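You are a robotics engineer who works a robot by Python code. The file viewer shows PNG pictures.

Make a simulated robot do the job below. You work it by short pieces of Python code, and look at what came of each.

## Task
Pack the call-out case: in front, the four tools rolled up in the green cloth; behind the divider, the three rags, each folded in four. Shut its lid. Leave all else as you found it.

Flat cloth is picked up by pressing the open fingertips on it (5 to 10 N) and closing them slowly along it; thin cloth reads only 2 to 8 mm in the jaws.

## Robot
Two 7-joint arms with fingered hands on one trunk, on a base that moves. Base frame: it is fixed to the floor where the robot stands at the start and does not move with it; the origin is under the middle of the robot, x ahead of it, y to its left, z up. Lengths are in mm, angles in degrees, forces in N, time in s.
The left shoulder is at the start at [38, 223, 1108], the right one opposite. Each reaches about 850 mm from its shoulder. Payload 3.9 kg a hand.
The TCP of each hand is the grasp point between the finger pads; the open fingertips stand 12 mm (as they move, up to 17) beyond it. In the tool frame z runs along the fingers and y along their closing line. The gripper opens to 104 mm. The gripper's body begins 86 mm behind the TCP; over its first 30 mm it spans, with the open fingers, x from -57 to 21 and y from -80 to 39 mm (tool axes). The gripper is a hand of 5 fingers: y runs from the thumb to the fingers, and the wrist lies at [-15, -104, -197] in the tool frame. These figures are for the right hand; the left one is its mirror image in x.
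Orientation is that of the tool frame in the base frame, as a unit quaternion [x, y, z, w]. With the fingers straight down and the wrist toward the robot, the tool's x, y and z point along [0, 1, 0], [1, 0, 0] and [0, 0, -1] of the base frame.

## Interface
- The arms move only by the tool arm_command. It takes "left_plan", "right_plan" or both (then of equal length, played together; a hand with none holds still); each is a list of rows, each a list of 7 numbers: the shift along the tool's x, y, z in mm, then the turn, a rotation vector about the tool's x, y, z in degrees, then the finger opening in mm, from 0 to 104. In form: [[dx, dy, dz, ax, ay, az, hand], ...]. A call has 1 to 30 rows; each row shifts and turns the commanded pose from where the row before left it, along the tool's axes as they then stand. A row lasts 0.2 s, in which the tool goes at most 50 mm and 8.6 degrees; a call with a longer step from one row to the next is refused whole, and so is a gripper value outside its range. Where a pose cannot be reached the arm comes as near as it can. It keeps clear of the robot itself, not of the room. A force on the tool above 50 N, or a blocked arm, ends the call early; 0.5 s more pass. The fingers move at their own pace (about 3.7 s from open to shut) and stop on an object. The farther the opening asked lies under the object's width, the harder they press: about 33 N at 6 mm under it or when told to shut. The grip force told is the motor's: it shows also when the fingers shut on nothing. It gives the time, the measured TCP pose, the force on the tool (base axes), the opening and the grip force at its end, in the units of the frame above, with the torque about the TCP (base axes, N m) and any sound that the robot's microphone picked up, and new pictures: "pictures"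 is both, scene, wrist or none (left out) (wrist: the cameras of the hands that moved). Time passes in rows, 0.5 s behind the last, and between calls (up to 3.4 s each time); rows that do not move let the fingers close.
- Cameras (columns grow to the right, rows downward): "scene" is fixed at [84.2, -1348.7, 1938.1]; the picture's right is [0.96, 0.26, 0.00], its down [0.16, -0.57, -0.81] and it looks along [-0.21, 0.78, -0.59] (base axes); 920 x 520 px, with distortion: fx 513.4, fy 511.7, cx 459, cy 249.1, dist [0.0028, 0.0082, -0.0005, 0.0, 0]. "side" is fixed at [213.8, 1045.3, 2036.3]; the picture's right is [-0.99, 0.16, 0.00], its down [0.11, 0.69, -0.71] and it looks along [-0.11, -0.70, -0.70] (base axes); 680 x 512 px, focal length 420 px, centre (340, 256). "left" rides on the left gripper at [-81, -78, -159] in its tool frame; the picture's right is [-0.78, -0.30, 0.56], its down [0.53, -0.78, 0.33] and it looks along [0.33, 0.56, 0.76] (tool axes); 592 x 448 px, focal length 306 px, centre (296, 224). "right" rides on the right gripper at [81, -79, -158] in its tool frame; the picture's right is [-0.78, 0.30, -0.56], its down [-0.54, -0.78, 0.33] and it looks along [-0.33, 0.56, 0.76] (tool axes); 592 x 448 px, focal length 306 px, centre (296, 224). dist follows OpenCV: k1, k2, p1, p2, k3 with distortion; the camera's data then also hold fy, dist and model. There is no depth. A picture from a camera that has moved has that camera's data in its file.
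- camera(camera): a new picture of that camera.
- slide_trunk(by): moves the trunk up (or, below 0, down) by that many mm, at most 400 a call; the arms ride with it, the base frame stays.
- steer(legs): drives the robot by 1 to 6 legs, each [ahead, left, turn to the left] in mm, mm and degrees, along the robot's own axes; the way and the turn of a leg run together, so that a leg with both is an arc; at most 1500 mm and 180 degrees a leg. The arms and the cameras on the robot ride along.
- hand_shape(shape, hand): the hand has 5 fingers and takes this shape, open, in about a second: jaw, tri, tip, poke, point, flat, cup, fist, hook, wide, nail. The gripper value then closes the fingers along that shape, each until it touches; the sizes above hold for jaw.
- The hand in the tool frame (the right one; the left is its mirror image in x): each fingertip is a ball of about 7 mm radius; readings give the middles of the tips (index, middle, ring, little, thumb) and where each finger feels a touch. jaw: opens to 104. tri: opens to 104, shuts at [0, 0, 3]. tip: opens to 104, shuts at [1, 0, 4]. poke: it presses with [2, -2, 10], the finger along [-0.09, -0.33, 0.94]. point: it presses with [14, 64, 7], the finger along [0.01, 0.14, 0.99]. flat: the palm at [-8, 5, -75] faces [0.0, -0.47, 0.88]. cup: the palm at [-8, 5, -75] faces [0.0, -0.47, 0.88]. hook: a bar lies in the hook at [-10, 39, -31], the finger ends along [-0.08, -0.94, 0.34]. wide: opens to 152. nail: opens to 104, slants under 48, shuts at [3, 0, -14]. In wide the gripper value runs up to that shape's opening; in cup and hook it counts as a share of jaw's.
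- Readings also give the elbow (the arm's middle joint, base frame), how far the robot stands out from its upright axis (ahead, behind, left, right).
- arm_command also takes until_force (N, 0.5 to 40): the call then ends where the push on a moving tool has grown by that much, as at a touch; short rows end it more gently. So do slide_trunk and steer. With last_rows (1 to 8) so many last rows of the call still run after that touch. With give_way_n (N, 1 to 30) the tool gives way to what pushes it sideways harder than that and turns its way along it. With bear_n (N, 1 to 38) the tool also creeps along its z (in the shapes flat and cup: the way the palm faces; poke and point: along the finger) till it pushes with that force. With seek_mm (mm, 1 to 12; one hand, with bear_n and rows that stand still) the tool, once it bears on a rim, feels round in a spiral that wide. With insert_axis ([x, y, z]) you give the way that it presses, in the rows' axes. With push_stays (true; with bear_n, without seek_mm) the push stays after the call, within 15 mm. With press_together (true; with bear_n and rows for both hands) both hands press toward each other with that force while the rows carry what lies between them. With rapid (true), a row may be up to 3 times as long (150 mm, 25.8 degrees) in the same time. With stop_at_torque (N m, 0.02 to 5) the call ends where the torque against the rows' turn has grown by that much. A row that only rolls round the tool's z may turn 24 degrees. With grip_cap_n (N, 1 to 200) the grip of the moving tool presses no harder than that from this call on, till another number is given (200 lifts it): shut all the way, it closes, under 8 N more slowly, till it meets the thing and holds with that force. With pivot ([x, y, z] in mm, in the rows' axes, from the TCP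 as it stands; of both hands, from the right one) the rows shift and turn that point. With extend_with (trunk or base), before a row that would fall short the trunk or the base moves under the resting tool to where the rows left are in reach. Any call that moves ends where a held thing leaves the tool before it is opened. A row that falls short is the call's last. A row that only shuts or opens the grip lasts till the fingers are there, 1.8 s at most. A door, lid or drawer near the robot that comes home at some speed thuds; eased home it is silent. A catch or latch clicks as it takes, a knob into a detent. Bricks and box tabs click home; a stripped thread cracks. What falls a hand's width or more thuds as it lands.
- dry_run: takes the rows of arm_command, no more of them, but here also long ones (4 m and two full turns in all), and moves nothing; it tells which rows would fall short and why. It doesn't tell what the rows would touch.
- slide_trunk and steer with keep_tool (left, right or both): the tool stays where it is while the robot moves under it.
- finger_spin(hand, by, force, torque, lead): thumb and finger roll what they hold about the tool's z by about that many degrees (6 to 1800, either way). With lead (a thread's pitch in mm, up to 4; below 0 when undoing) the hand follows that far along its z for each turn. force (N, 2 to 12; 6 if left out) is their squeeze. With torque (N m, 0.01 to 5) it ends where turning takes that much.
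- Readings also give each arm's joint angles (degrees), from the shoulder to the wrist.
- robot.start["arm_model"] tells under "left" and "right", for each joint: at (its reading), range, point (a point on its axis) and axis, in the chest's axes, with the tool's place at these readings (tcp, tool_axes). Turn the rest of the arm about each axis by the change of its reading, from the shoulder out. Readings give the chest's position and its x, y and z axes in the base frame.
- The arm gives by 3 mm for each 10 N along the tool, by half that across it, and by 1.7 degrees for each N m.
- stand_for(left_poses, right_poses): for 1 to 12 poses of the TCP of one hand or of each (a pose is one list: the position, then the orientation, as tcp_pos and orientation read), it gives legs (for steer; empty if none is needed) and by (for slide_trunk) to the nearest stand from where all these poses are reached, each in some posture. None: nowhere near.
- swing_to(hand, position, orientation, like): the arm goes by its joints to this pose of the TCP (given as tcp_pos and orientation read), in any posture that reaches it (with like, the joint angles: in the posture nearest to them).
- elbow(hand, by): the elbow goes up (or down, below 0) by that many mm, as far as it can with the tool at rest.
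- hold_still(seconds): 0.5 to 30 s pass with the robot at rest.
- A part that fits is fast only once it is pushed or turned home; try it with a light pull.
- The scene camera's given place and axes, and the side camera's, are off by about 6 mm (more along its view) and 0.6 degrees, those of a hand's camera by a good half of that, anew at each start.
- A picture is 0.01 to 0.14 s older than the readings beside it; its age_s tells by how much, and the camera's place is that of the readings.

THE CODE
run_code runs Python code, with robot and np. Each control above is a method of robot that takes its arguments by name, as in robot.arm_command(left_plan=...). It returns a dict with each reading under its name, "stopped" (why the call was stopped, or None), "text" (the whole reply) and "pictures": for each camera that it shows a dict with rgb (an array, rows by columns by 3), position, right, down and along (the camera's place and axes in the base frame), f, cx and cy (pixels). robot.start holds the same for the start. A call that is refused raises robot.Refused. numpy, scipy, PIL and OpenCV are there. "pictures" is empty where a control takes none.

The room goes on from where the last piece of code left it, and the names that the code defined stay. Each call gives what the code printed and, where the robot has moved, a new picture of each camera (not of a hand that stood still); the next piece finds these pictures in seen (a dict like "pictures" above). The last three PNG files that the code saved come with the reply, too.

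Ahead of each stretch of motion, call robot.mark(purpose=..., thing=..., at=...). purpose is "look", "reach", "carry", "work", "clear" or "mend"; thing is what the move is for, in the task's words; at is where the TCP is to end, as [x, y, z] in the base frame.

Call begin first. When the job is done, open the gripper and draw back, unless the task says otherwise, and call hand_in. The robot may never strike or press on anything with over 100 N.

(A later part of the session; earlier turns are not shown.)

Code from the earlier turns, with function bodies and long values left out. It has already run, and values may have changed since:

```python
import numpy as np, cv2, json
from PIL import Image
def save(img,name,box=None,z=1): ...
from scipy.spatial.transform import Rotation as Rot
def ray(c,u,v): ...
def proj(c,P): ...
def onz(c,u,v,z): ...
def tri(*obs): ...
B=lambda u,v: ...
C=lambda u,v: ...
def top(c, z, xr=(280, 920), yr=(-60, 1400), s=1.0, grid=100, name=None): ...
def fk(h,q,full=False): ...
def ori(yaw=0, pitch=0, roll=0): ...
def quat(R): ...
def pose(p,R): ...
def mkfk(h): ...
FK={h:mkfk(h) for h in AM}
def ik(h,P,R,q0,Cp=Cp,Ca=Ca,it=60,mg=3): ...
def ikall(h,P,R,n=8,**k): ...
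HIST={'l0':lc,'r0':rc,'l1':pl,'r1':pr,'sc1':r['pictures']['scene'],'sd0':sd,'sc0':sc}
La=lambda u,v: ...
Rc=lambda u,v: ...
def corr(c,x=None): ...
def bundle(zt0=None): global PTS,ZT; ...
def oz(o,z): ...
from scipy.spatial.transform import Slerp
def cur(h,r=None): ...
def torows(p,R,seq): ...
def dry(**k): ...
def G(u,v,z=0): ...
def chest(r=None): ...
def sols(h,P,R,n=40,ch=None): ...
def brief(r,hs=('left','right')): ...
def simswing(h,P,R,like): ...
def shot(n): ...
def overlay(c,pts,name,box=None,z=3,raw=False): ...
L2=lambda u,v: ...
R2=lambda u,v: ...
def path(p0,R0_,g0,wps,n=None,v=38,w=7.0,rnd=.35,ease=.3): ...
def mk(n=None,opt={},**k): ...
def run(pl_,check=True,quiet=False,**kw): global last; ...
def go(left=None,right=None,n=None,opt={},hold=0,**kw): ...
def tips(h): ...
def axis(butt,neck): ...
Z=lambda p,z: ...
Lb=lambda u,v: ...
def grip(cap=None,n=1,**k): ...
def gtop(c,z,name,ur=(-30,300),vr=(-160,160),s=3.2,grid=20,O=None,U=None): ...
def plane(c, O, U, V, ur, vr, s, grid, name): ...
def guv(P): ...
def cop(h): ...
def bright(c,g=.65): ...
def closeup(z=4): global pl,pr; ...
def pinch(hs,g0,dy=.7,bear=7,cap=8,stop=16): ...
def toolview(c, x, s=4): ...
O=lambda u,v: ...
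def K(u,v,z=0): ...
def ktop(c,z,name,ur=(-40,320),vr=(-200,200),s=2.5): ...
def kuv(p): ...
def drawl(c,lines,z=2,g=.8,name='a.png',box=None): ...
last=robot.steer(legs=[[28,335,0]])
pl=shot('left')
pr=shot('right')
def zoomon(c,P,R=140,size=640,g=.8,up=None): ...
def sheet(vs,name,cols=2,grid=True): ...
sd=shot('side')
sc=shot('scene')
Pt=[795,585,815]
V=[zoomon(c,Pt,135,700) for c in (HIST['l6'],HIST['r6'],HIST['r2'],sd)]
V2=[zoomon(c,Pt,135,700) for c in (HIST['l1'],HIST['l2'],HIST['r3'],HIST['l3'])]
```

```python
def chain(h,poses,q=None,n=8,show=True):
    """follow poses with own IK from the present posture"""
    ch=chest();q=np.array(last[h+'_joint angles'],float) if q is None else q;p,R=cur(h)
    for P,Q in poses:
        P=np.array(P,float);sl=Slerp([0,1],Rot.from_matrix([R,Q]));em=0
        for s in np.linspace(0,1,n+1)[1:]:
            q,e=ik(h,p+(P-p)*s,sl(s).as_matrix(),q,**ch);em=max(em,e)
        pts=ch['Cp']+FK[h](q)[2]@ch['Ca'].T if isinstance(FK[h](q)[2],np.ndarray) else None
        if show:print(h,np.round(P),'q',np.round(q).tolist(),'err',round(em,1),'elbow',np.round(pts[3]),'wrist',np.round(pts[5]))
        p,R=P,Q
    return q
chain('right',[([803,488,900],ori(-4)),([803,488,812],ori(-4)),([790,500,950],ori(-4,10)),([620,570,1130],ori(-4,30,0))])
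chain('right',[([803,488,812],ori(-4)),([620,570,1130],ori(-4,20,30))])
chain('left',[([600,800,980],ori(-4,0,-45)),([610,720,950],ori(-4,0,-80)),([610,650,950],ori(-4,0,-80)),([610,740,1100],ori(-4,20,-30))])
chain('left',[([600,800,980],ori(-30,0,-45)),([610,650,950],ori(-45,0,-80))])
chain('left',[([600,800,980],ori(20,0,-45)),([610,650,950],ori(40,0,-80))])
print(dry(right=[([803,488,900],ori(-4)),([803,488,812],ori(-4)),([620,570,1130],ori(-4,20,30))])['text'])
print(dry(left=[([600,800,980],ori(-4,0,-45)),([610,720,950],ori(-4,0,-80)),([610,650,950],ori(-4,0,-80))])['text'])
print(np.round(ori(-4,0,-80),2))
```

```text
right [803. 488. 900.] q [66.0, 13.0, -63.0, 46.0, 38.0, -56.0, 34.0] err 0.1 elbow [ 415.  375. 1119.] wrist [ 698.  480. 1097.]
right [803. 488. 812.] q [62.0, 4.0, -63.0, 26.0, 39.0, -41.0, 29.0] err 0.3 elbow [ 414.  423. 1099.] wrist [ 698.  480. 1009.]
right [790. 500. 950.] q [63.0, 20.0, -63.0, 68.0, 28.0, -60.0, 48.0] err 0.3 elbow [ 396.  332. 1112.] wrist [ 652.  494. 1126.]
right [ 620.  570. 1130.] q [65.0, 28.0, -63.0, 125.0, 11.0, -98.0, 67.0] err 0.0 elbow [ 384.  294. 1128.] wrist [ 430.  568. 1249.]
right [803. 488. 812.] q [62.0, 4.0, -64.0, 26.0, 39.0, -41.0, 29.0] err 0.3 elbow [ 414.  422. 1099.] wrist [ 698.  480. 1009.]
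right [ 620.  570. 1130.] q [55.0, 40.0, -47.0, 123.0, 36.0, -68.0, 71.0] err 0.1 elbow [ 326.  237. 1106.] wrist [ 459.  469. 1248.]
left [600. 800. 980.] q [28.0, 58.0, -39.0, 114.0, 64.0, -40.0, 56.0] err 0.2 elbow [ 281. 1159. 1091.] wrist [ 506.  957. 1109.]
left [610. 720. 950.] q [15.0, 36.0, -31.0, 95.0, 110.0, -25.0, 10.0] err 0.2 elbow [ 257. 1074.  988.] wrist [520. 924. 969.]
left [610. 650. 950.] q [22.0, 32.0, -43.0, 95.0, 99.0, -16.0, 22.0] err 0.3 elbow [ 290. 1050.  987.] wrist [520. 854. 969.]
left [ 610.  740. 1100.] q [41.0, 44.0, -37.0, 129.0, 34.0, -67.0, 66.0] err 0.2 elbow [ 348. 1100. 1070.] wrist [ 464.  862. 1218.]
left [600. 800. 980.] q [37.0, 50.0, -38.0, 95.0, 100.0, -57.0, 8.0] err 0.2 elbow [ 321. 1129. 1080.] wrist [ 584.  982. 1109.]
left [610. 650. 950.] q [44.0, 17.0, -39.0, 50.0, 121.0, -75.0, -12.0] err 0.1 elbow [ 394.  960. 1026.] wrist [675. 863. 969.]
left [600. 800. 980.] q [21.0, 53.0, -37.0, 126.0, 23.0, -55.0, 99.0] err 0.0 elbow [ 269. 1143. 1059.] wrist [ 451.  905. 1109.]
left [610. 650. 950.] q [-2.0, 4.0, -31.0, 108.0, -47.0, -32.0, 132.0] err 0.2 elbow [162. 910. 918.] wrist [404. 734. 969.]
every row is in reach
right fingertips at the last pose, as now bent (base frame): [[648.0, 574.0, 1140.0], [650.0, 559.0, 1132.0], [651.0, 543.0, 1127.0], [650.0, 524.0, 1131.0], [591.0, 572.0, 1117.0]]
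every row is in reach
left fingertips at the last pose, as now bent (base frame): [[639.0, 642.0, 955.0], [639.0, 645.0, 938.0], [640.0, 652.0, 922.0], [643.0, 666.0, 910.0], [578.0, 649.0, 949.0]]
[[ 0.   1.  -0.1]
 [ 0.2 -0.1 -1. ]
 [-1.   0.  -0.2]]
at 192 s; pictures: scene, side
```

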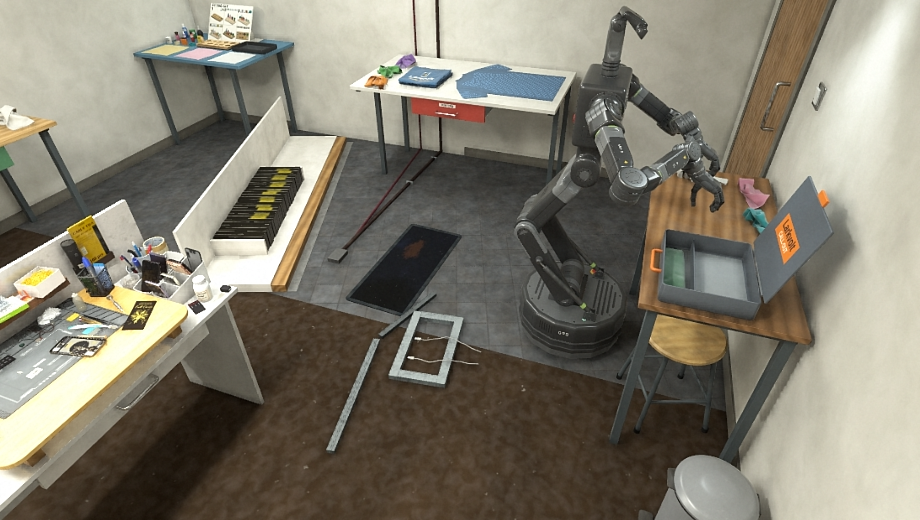

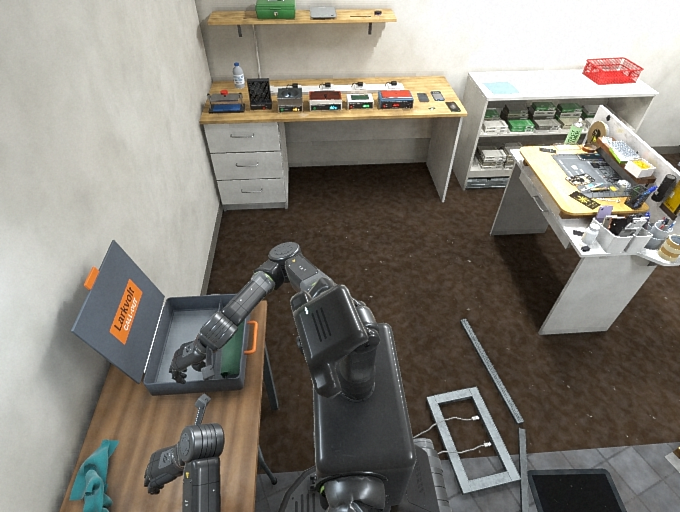

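```python
print('floor/wall',onz(corr(sc),520,157,0),onz(corr(sc),480,150,0),'white table',onz(corr(sc),562,113,800))
robot.mark(purpose='reach',thing='the teal rag',at=[803,488,812])
go(right=[([740,480,925],ori(-4,0),48),([800,488,862],ori(-4,.5),48)],left=[([570,760,985],ori(-10,0,-25),46),([620,810,985],ori(-15,0,-55),46)])
pl=shot('left');pr=shot('right');HIST['l7']=pl;HIST['r7']=pr
V=[zoomon(c,[795,510,812],80,700) for c in (pr,pl)]
sheet(V,'a.png')
top(corr(pr),802,xr=(720,900),yr=(420,640),s=5,grid=20,name='b.png')
```

```text
floor/wall [-445.5 2601.2    0. ] [-802.3 2647.9   -0. ] white table [ -85. 1604.  800.]
t 195.1 stopped None
left [619.4 809.7 983.6] z [-0.21, -0.79, -0.57] y [0.97, -0.26, 0.0] F [0.1, 0.1, 0.5] w 45.6 gf 0.0 q [28.0, 52.0, -33.0, 98.0, 99.0, -44.0, 19.0]
right [800.3 488.1 861.8] z [0.01, 0.0, -1.0] y [1.0, -0.07, 0.01] F [-0.2, 0.1, -0.5] w 46.4 gf 0.1 q [62.0, 12.0, -62.0, 44.0, 36.0, -51.0, 34.0]
   left joints allow a turn about the tool's z of [110.0, -170.0]
   right joints allow a turn about the tool's z of [40.0, -30.0]
at 195 s; pictures: scene, right, left, side, a.png, b.png
```

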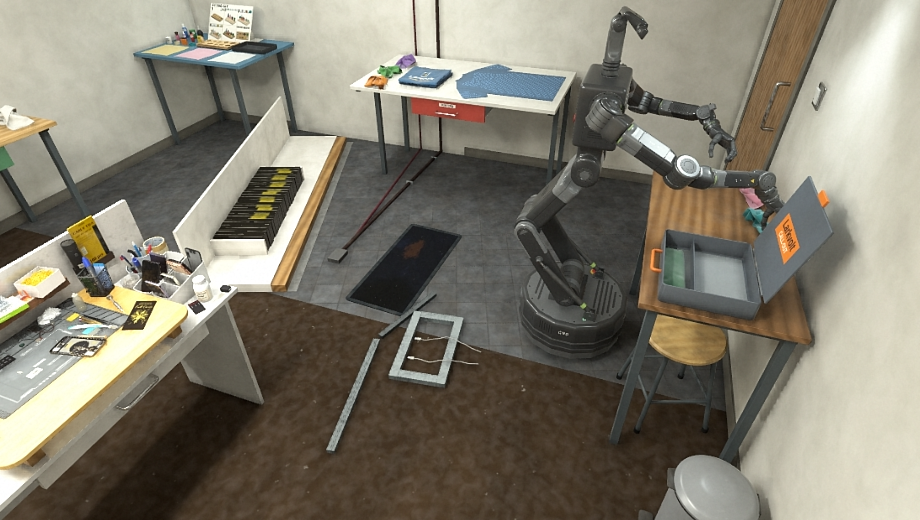

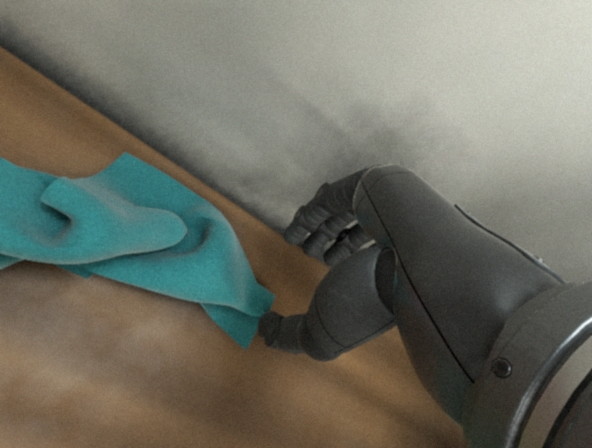

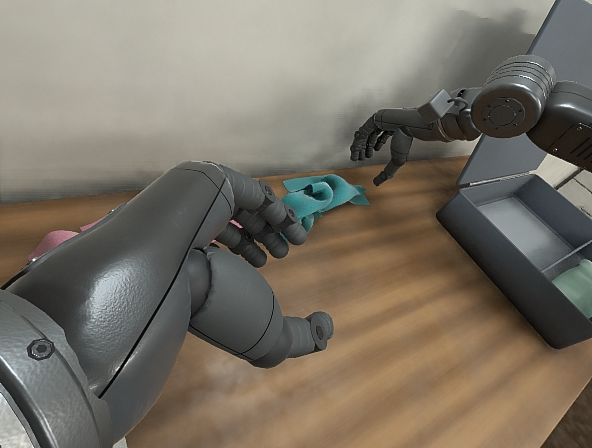

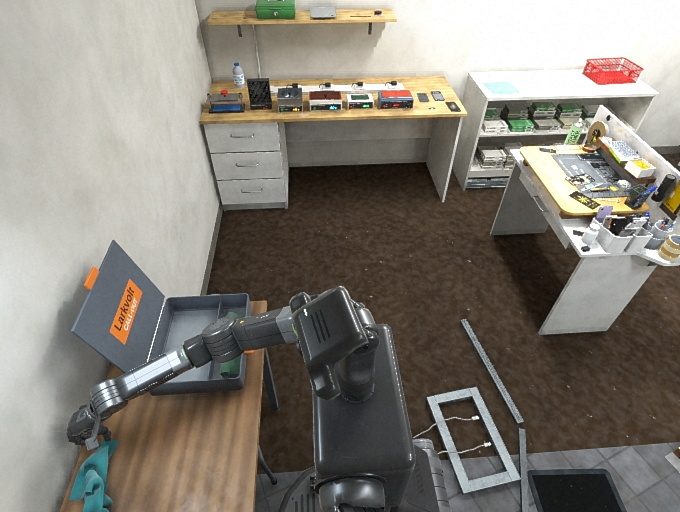

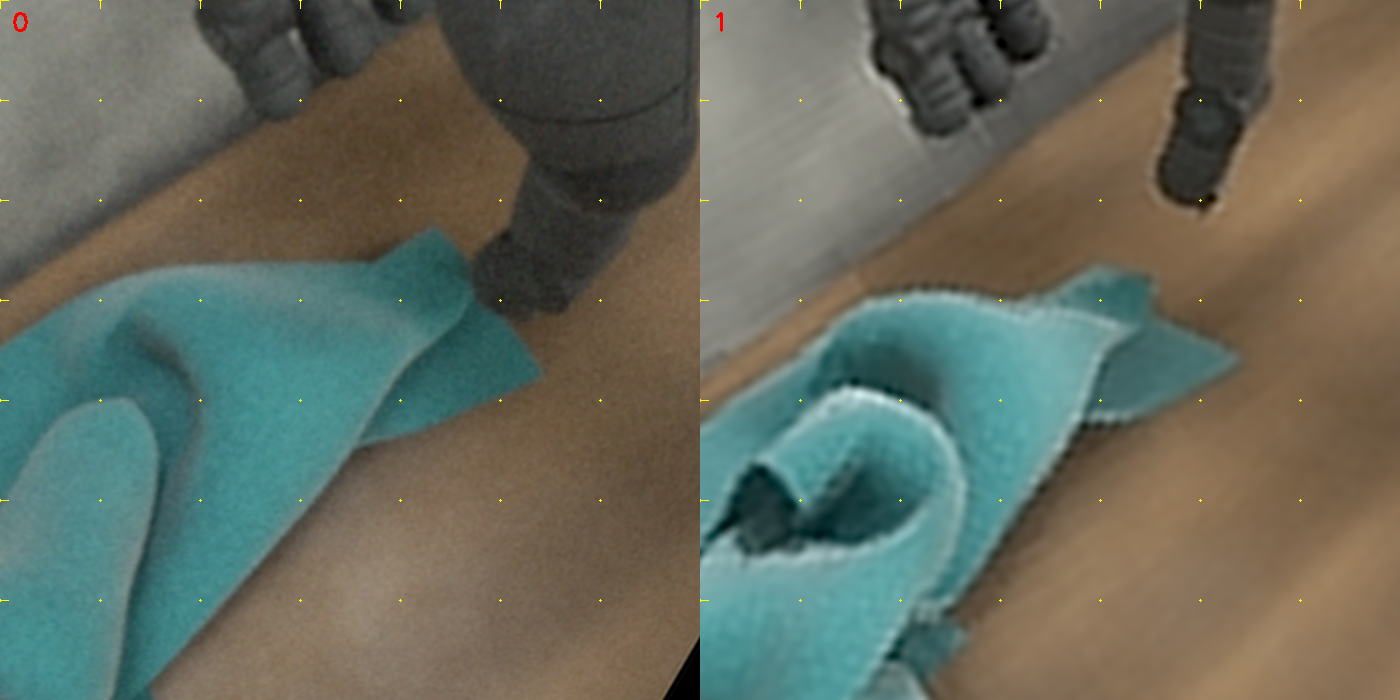

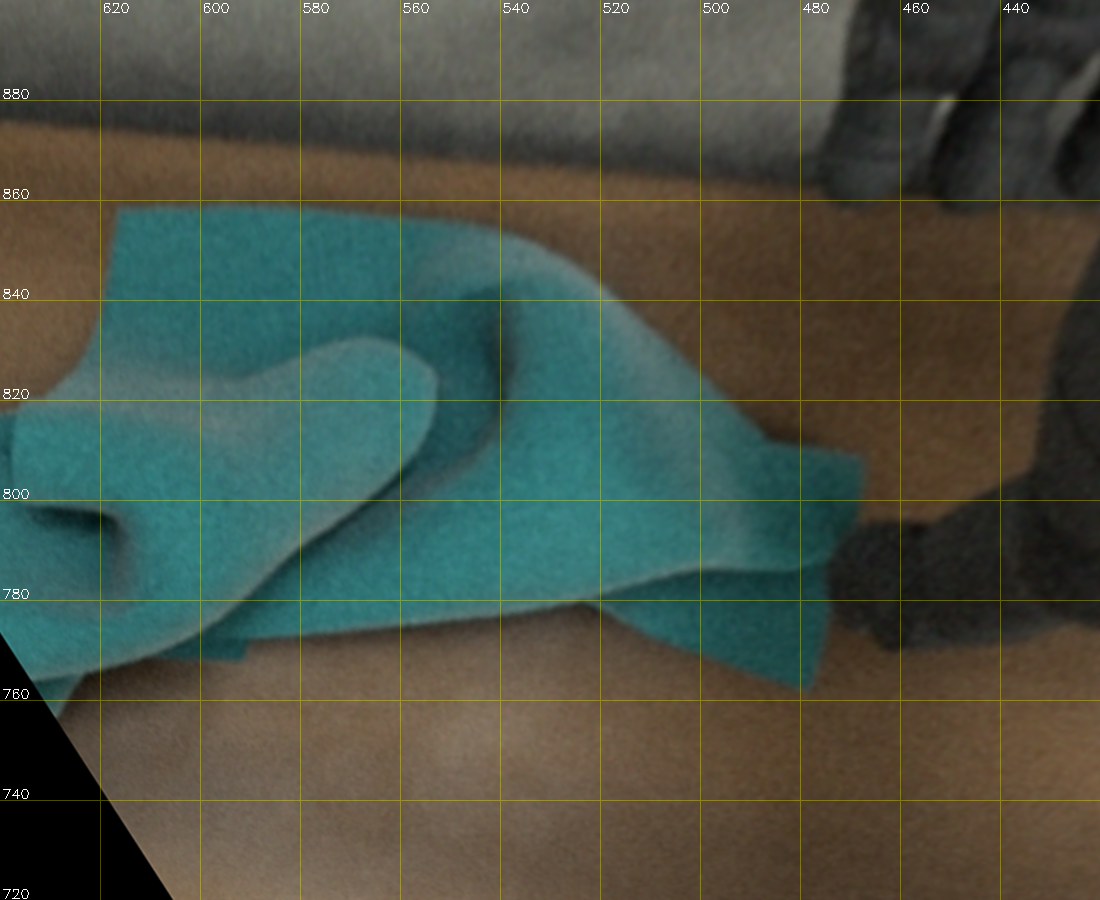

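```python
robot.mark(purpose='reach',thing='the teal rag',at=[802,492,812])
go(right=[([802,492,816],ori(-4,.5),48)],opt=dict(v=20),quiet=True)
pinch(['right'],48,dy=0,bear=5)
pr=shot('right');save(bright(pr,.7)['rgb'],'a.png',(120,140,400,400),3.5)
```

```text
t 201.9 stopped None
right [803.4 492.  811.2] z [0.01, 0.0, -1.0] y [1.0, -0.07, 0.01] F [0.7, -0.1, 5.1] w 9.6 gf 7.7 q [61.0, 5.0, -62.0, 29.0, 36.0, -41.0, 30.0]
   right joints allow a turn about the tool's z of [20.0, -10.0]
   left_mean force [0.23, 0.06, 0.59]
   right_mean force [0.94, -0.21, 5.26]
   right_touch [[10.3, 10.1, 11.2], None, None, None, None]
right [[6.4, 9.0, 2.9], [-11.3, 11.9, 3.1], [-26.9, 8.0, 0.8], [-43.1, 9.1, -12.2], [0.1, -5.6, 1.4]]
at 202 s; pictures: scene, right, side, a.png
```

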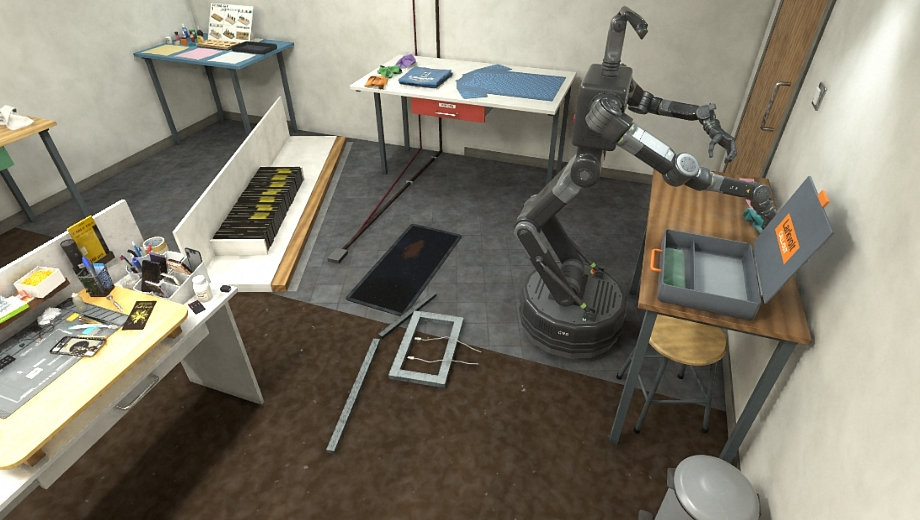

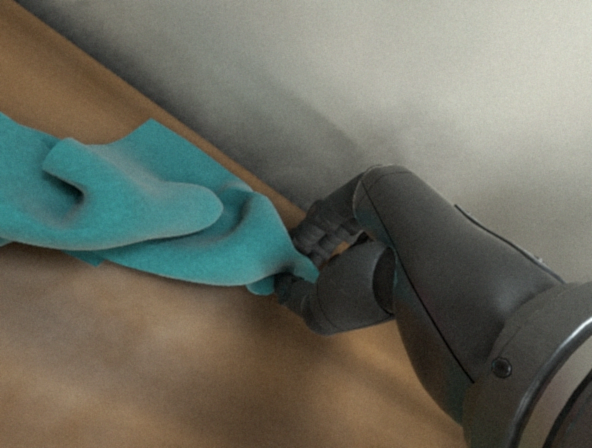

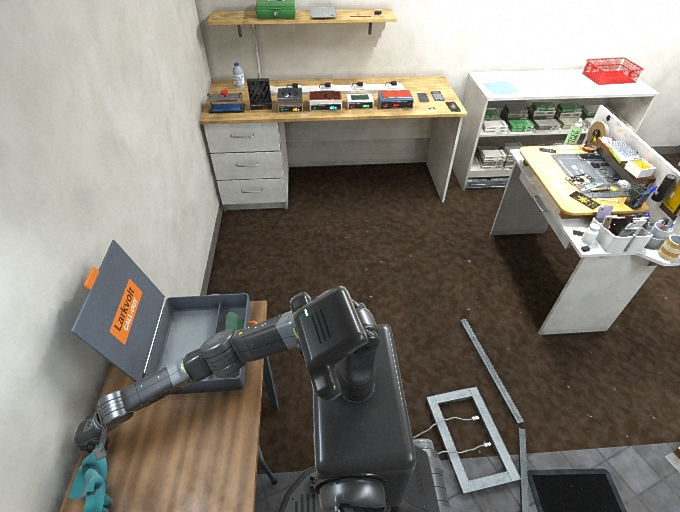

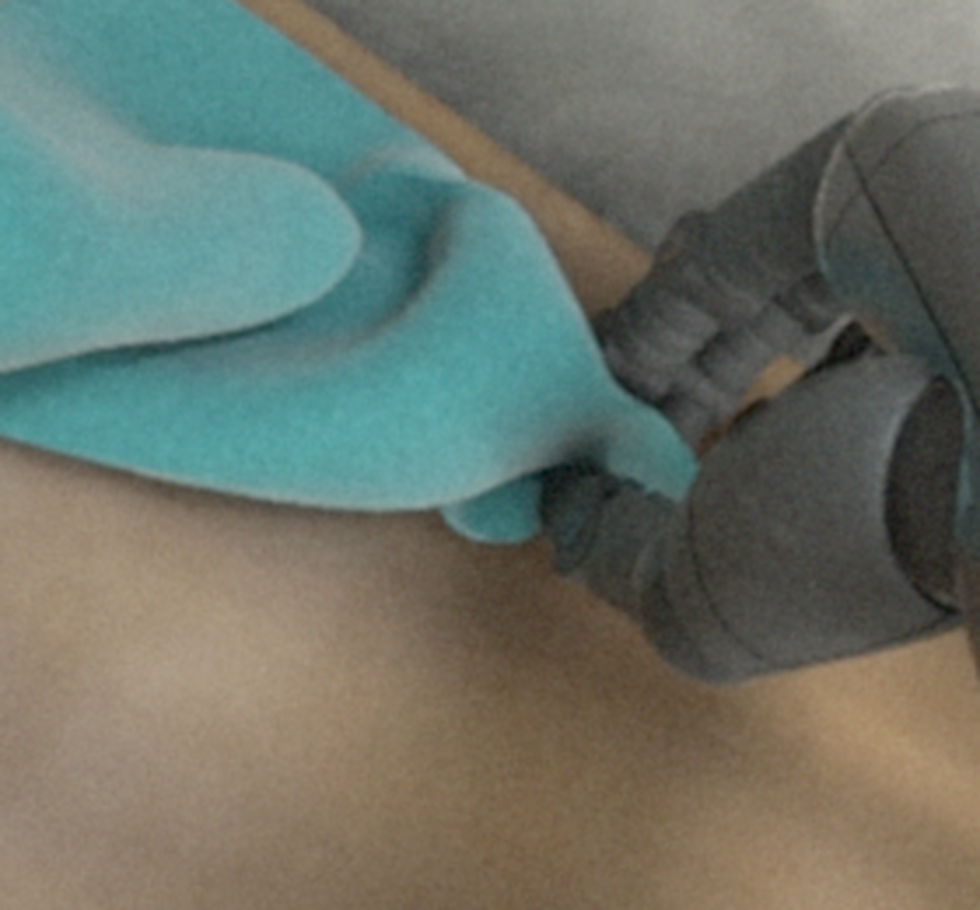

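```python
robot.mark(purpose='carry',thing='the teal rag',at=[640,570,1125])
go(right=[([797,500,880],ori(-4,3),0),([750,550,1030],ori(-4,15),0),([640,570,1125],ori(-4,25,0),0)],opt=dict(v=32),hold=2)
def views(P,R=170,size=700,cams=('left','right','scene','side'),name='a.png',g=.8):
    global pl,pr,sc,sd,V
    pl=shot('left');pr=shot('right');sc=shot('scene');sd=shot('side');D=dict(left=pl,right=pr,scene=sc,side=sd)
    V=[zoomon(D[c],P,R,size,g) for c in cams];sheet(V,name)
views([640,590,980],200)
```

```text
t 205.0 stopped None
right [ 639.   570.7 1121.5] z [0.42, -0.03, -0.91] y [0.9, -0.07, 0.42] F [0.0, 0.0, -0.7] w 8.4 gf 8.1 q [66.0, 26.0, -60.0, 119.0, 16.0, -97.0, 64.0]
   right joints allow a turn about the tool's z of [30.0, -240.0]
   left_mean force [0.04, 0.02, 0.34]
   right_mean force [-0.56, 0.12, -0.61]
at 205 s; pictures: scene, right, side, a.png
```

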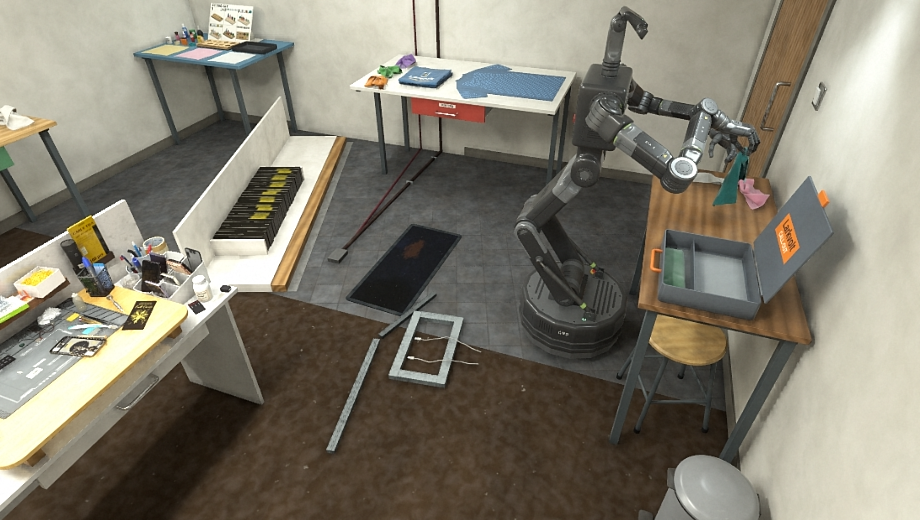

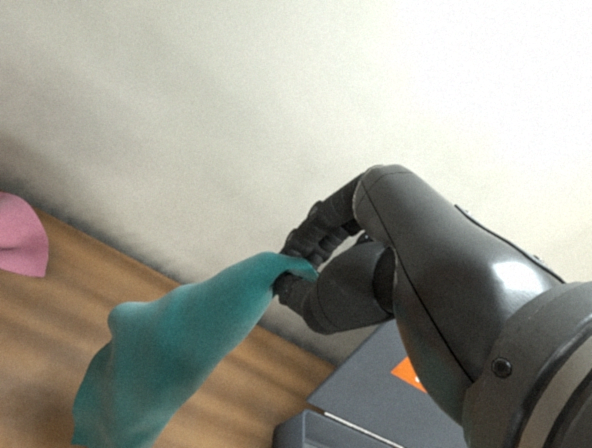

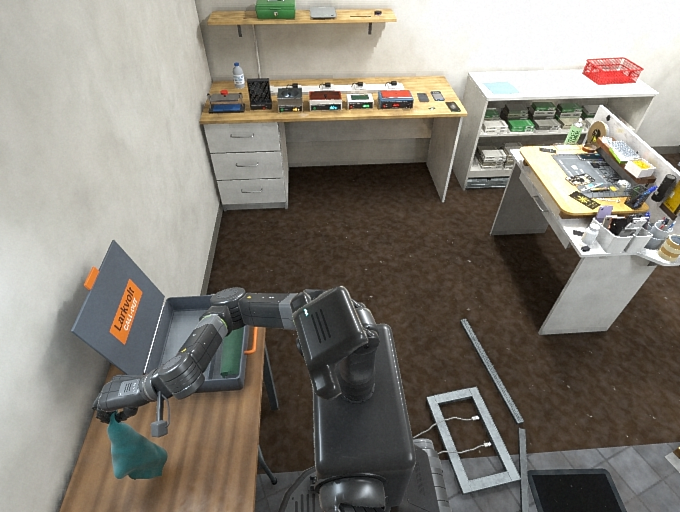

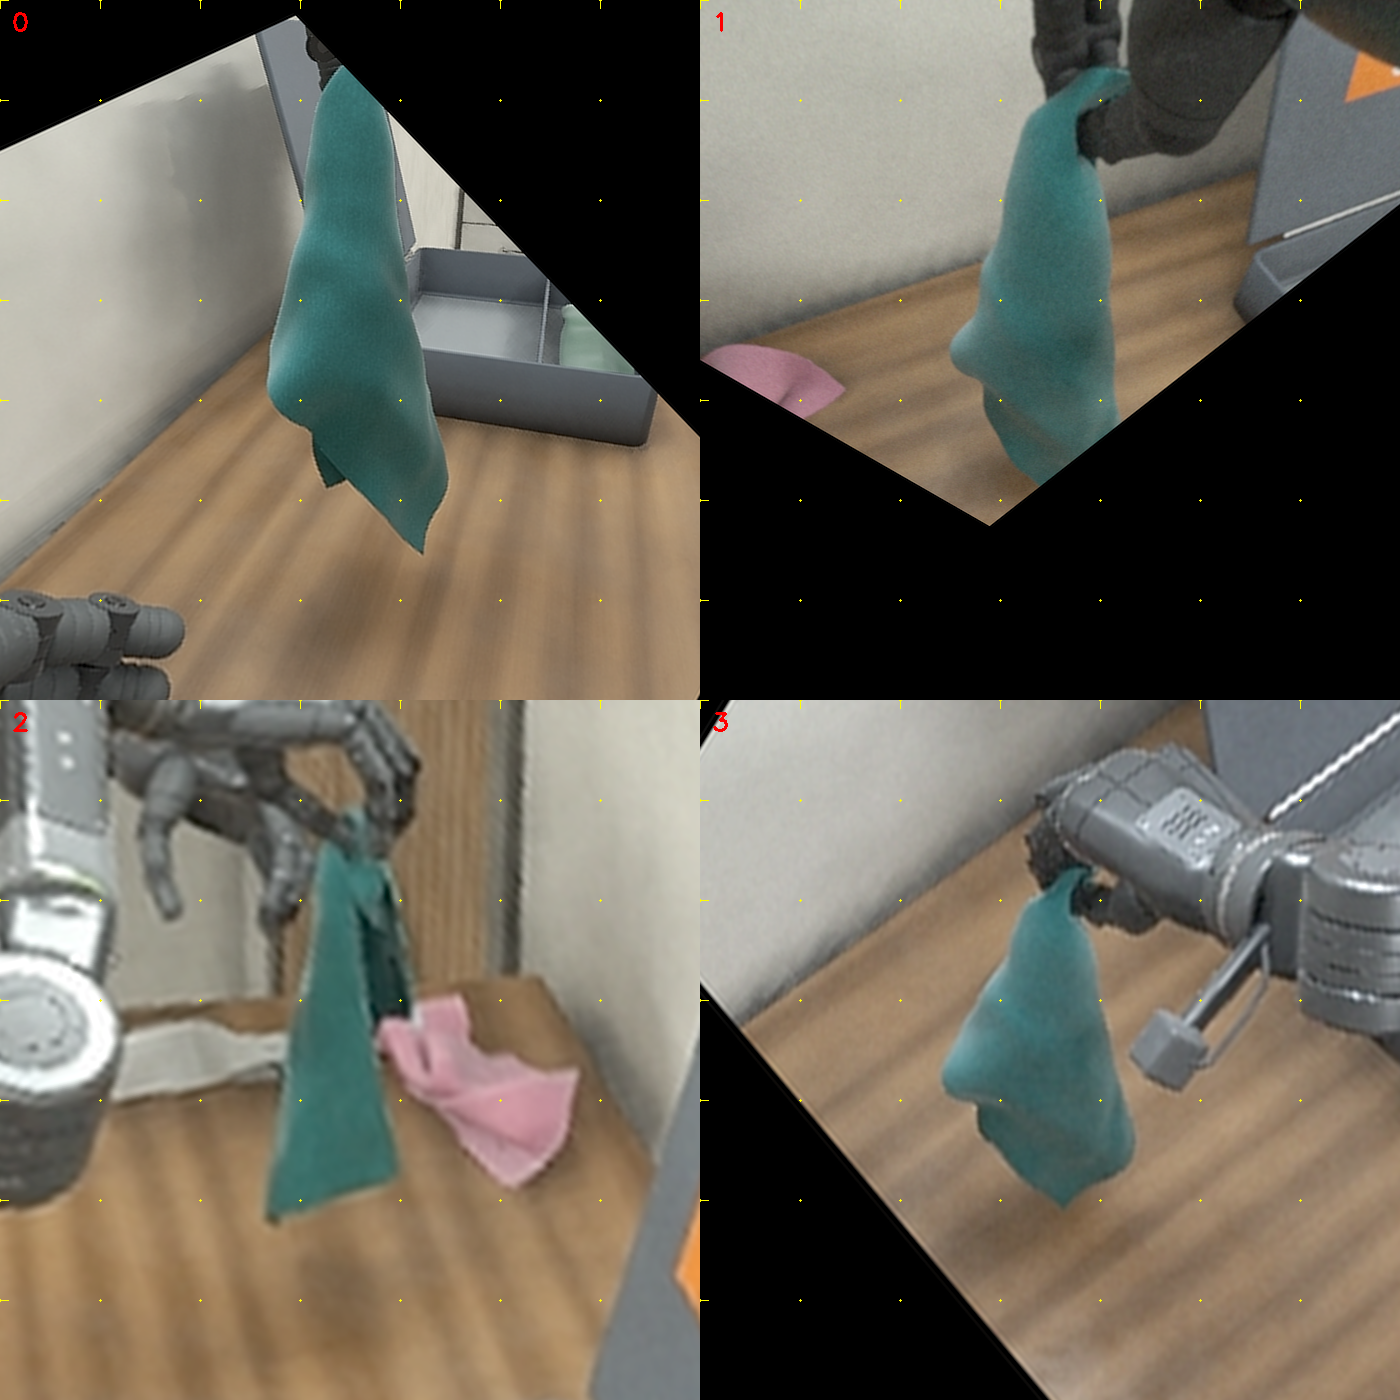

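```python
print(tri((V[0],422,553),(V[2],270,520),(V[3],365,508)))
print(tri((V[0],330,487),(V[2],398,472)),tri((V[0],330,487),(V[2],398,472),(V[3],290,440)))
print('bulge',tri((V[0],270,385),(V[1],252,355),(V[3],244,378)))
V=[zoomon(c,[635,590,990],150,700,.7) for c in (pl,pr,sc,sd)];sheet(V,'a.png')
sc2=[shot('scene')['rgb'].astype(float) for _ in range(6)]
m=dict(sc);m['rgb']=np.mean(sc2,0).astype(np.uint8);Vs=zoomon(m,[635,590,990],150,1000,.7);sheet([Vs],'b.png',1)
```

```text
(array([597.1, 615.9, 864.3]), [7.6, 1.6, 6.6])
(array([661. , 596.1, 890.5]), [10.5, 10.5]) (array([661.8, 610.2, 888.6]), [14.3, 12.9, 10.6])
bulge (array([669.3, 641.7, 979. ]), [2.1, 4.2, 3.5])
at 209 s; pictures: a.png, b.png
```

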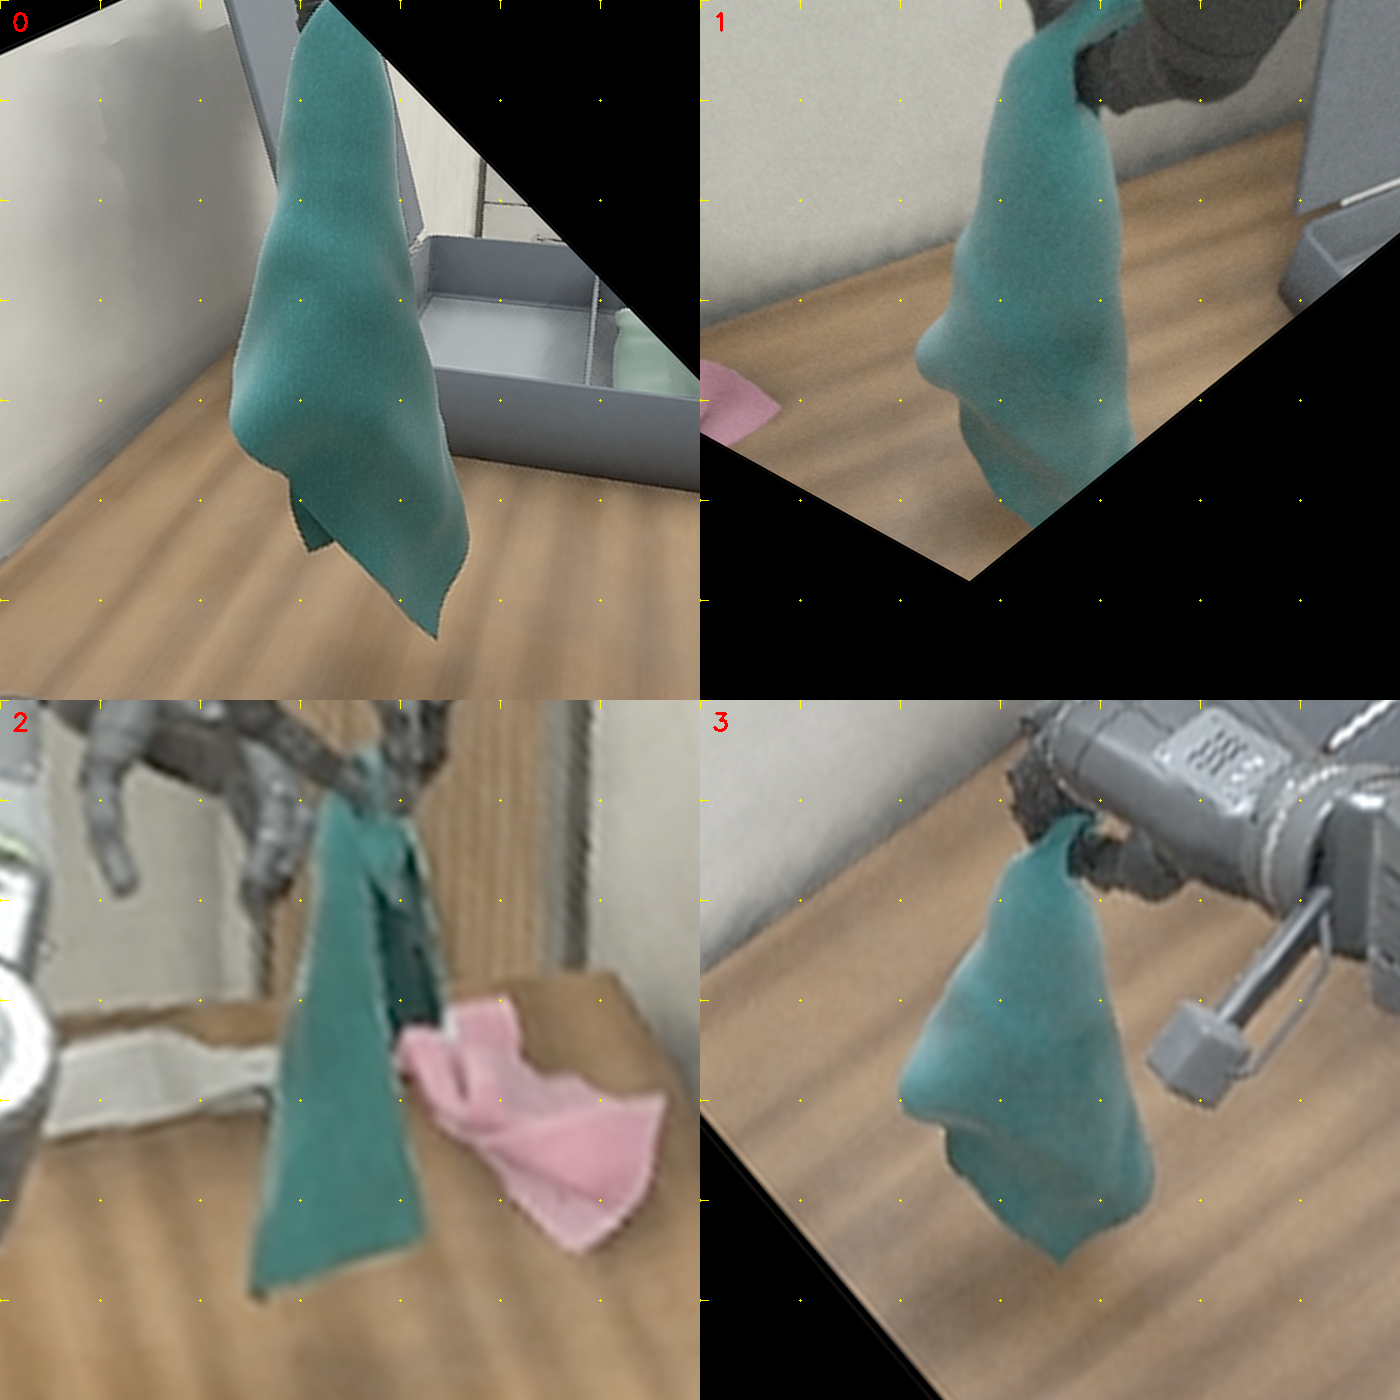

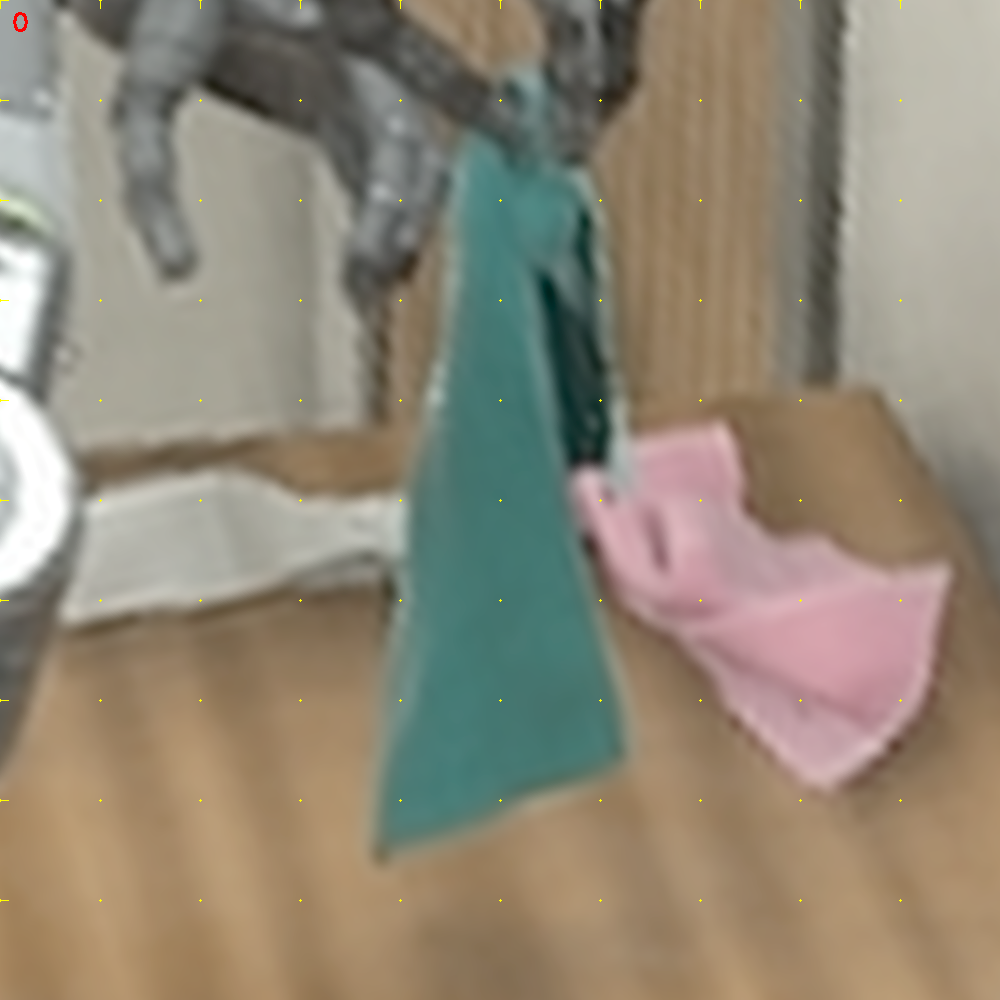

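```python
def epi(V,i,pts,name='a.png',rng=(150,2600)):
    W=[dict(v,rgb=v['rgb'].copy()) for v in V];cols=[(255,0,0),(255,255,0),(255,0,255),(0,0,255),(255,128,0)]
    for k,(ii,u,v) in enumerate(pts):
        o,d=ray(V[ii],u,v);D=np.linalg.norm(V[ii]['position']-CEN)
        P=o+np.linspace(D-250,D+250,101)[:,None]*d
        for j,w in enumerate(W):
            if j==ii: cv2.circle(w['rgb'],(int(u),int(v)),5,cols[k%5],1);continue
            for a in proj(w,P):
                if abs(a).max()<5000:cv2.circle(w['rgb'],(int(round(a[0])),int(round(a[1]))),1,cols[k%5],-1)
    sheet(W,name)
CEN=np.array([635,590,950.])
print('t3',tri((V[0],436,638),(V[3],360,566)))
print('t4',tri((V[0],310,551),(V[2],425,540)))
epi(V,0,[(0,436,638),(0,310,551),(2,425,540),(2,255,598),(2,445,335)])
pt=tips('right');print(pt)
print(proj(V[2],np.array(pt)))
```

```text
t3 (array([594.5, 623.3, 873.9]), [6.5, 6.5])
t4 (array([661.9, 594.1, 888.2]), [9.1, 9.1])
[[ 648.   574.8 1122.3]
 [ 649.   558.  1123.6]
 [ 641.9  543.2 1124.4]
 [ 638.1  527.8 1135.2]
 [ 635.1  571.1 1118.6]]
[[390.   73.4]
 [403.8  84.9]
 [397.3  98.2]
 [399.3  88.4]
 [362.7  88.2]]
at 209 s; pictures: a.png
```

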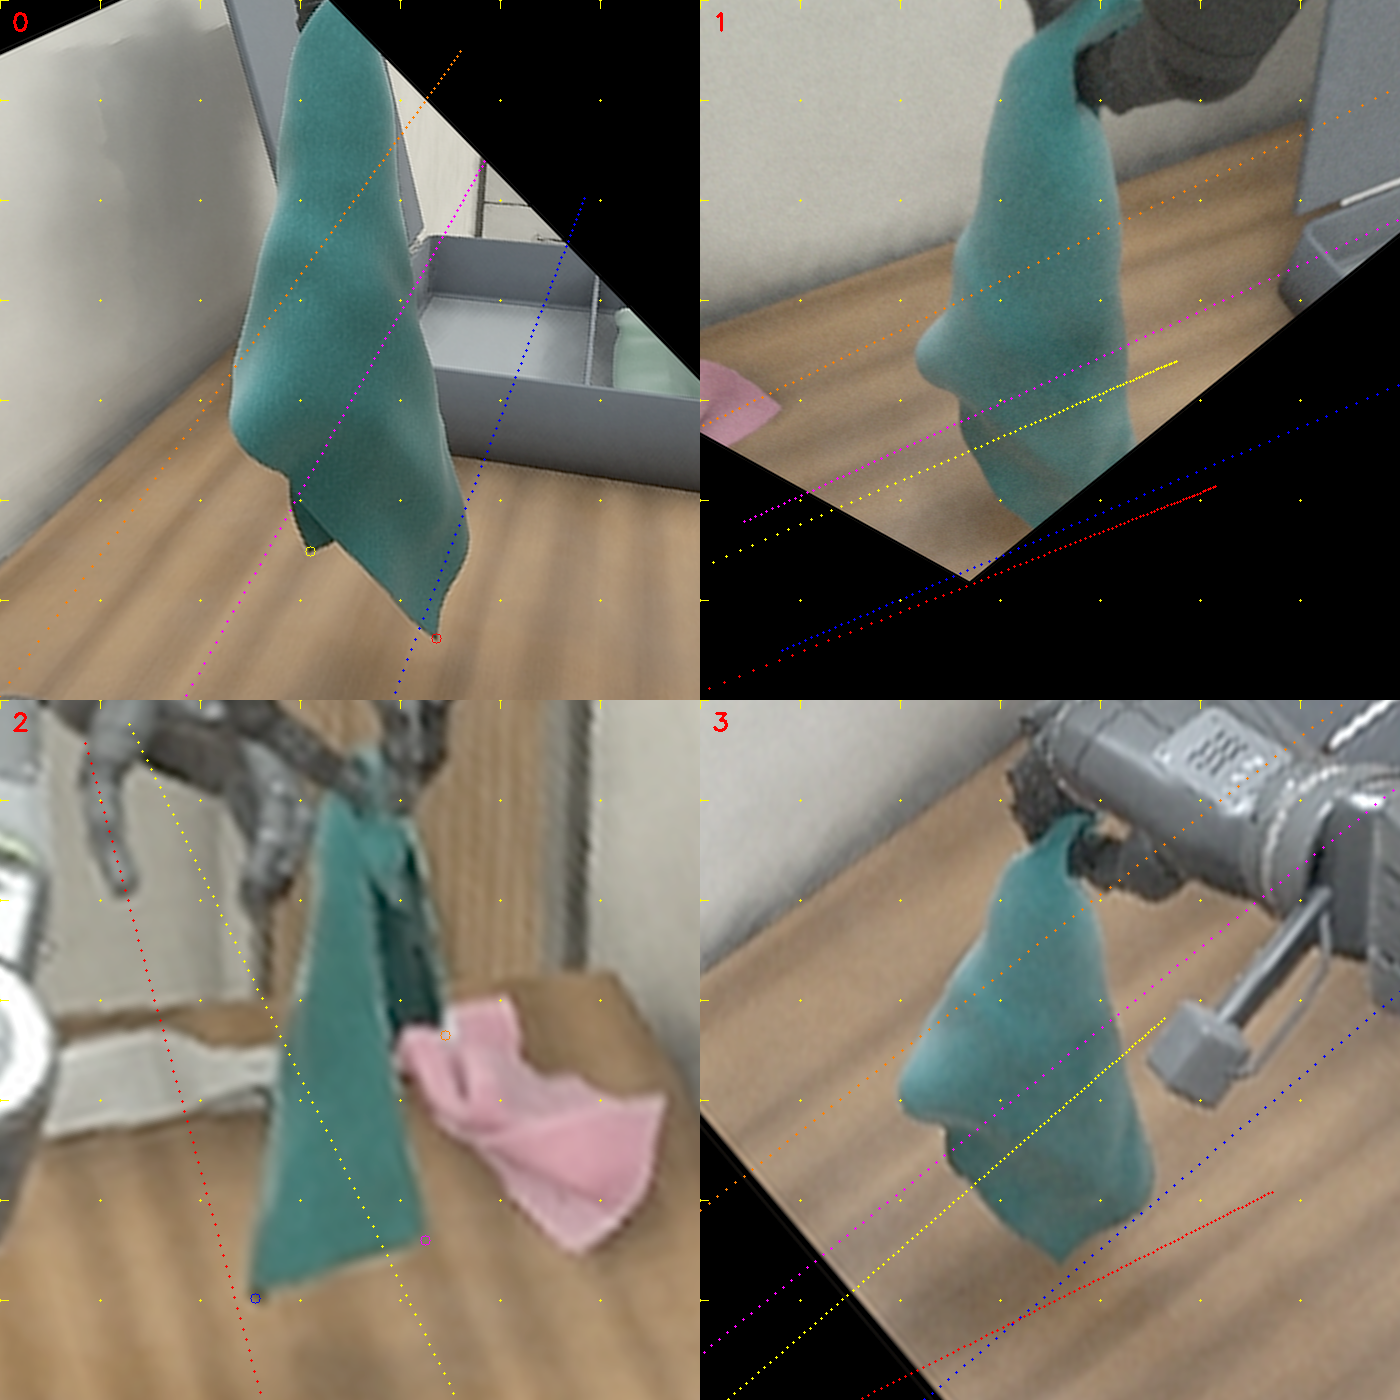

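```python
views([635,590,990],150,g=.7)
p2=shot('left');d=np.abs(p2['rgb'].astype(int)-pl['rgb']).max(2);print((d>40).sum())
```

```text
0
at 209 s; pictures: a.png
```

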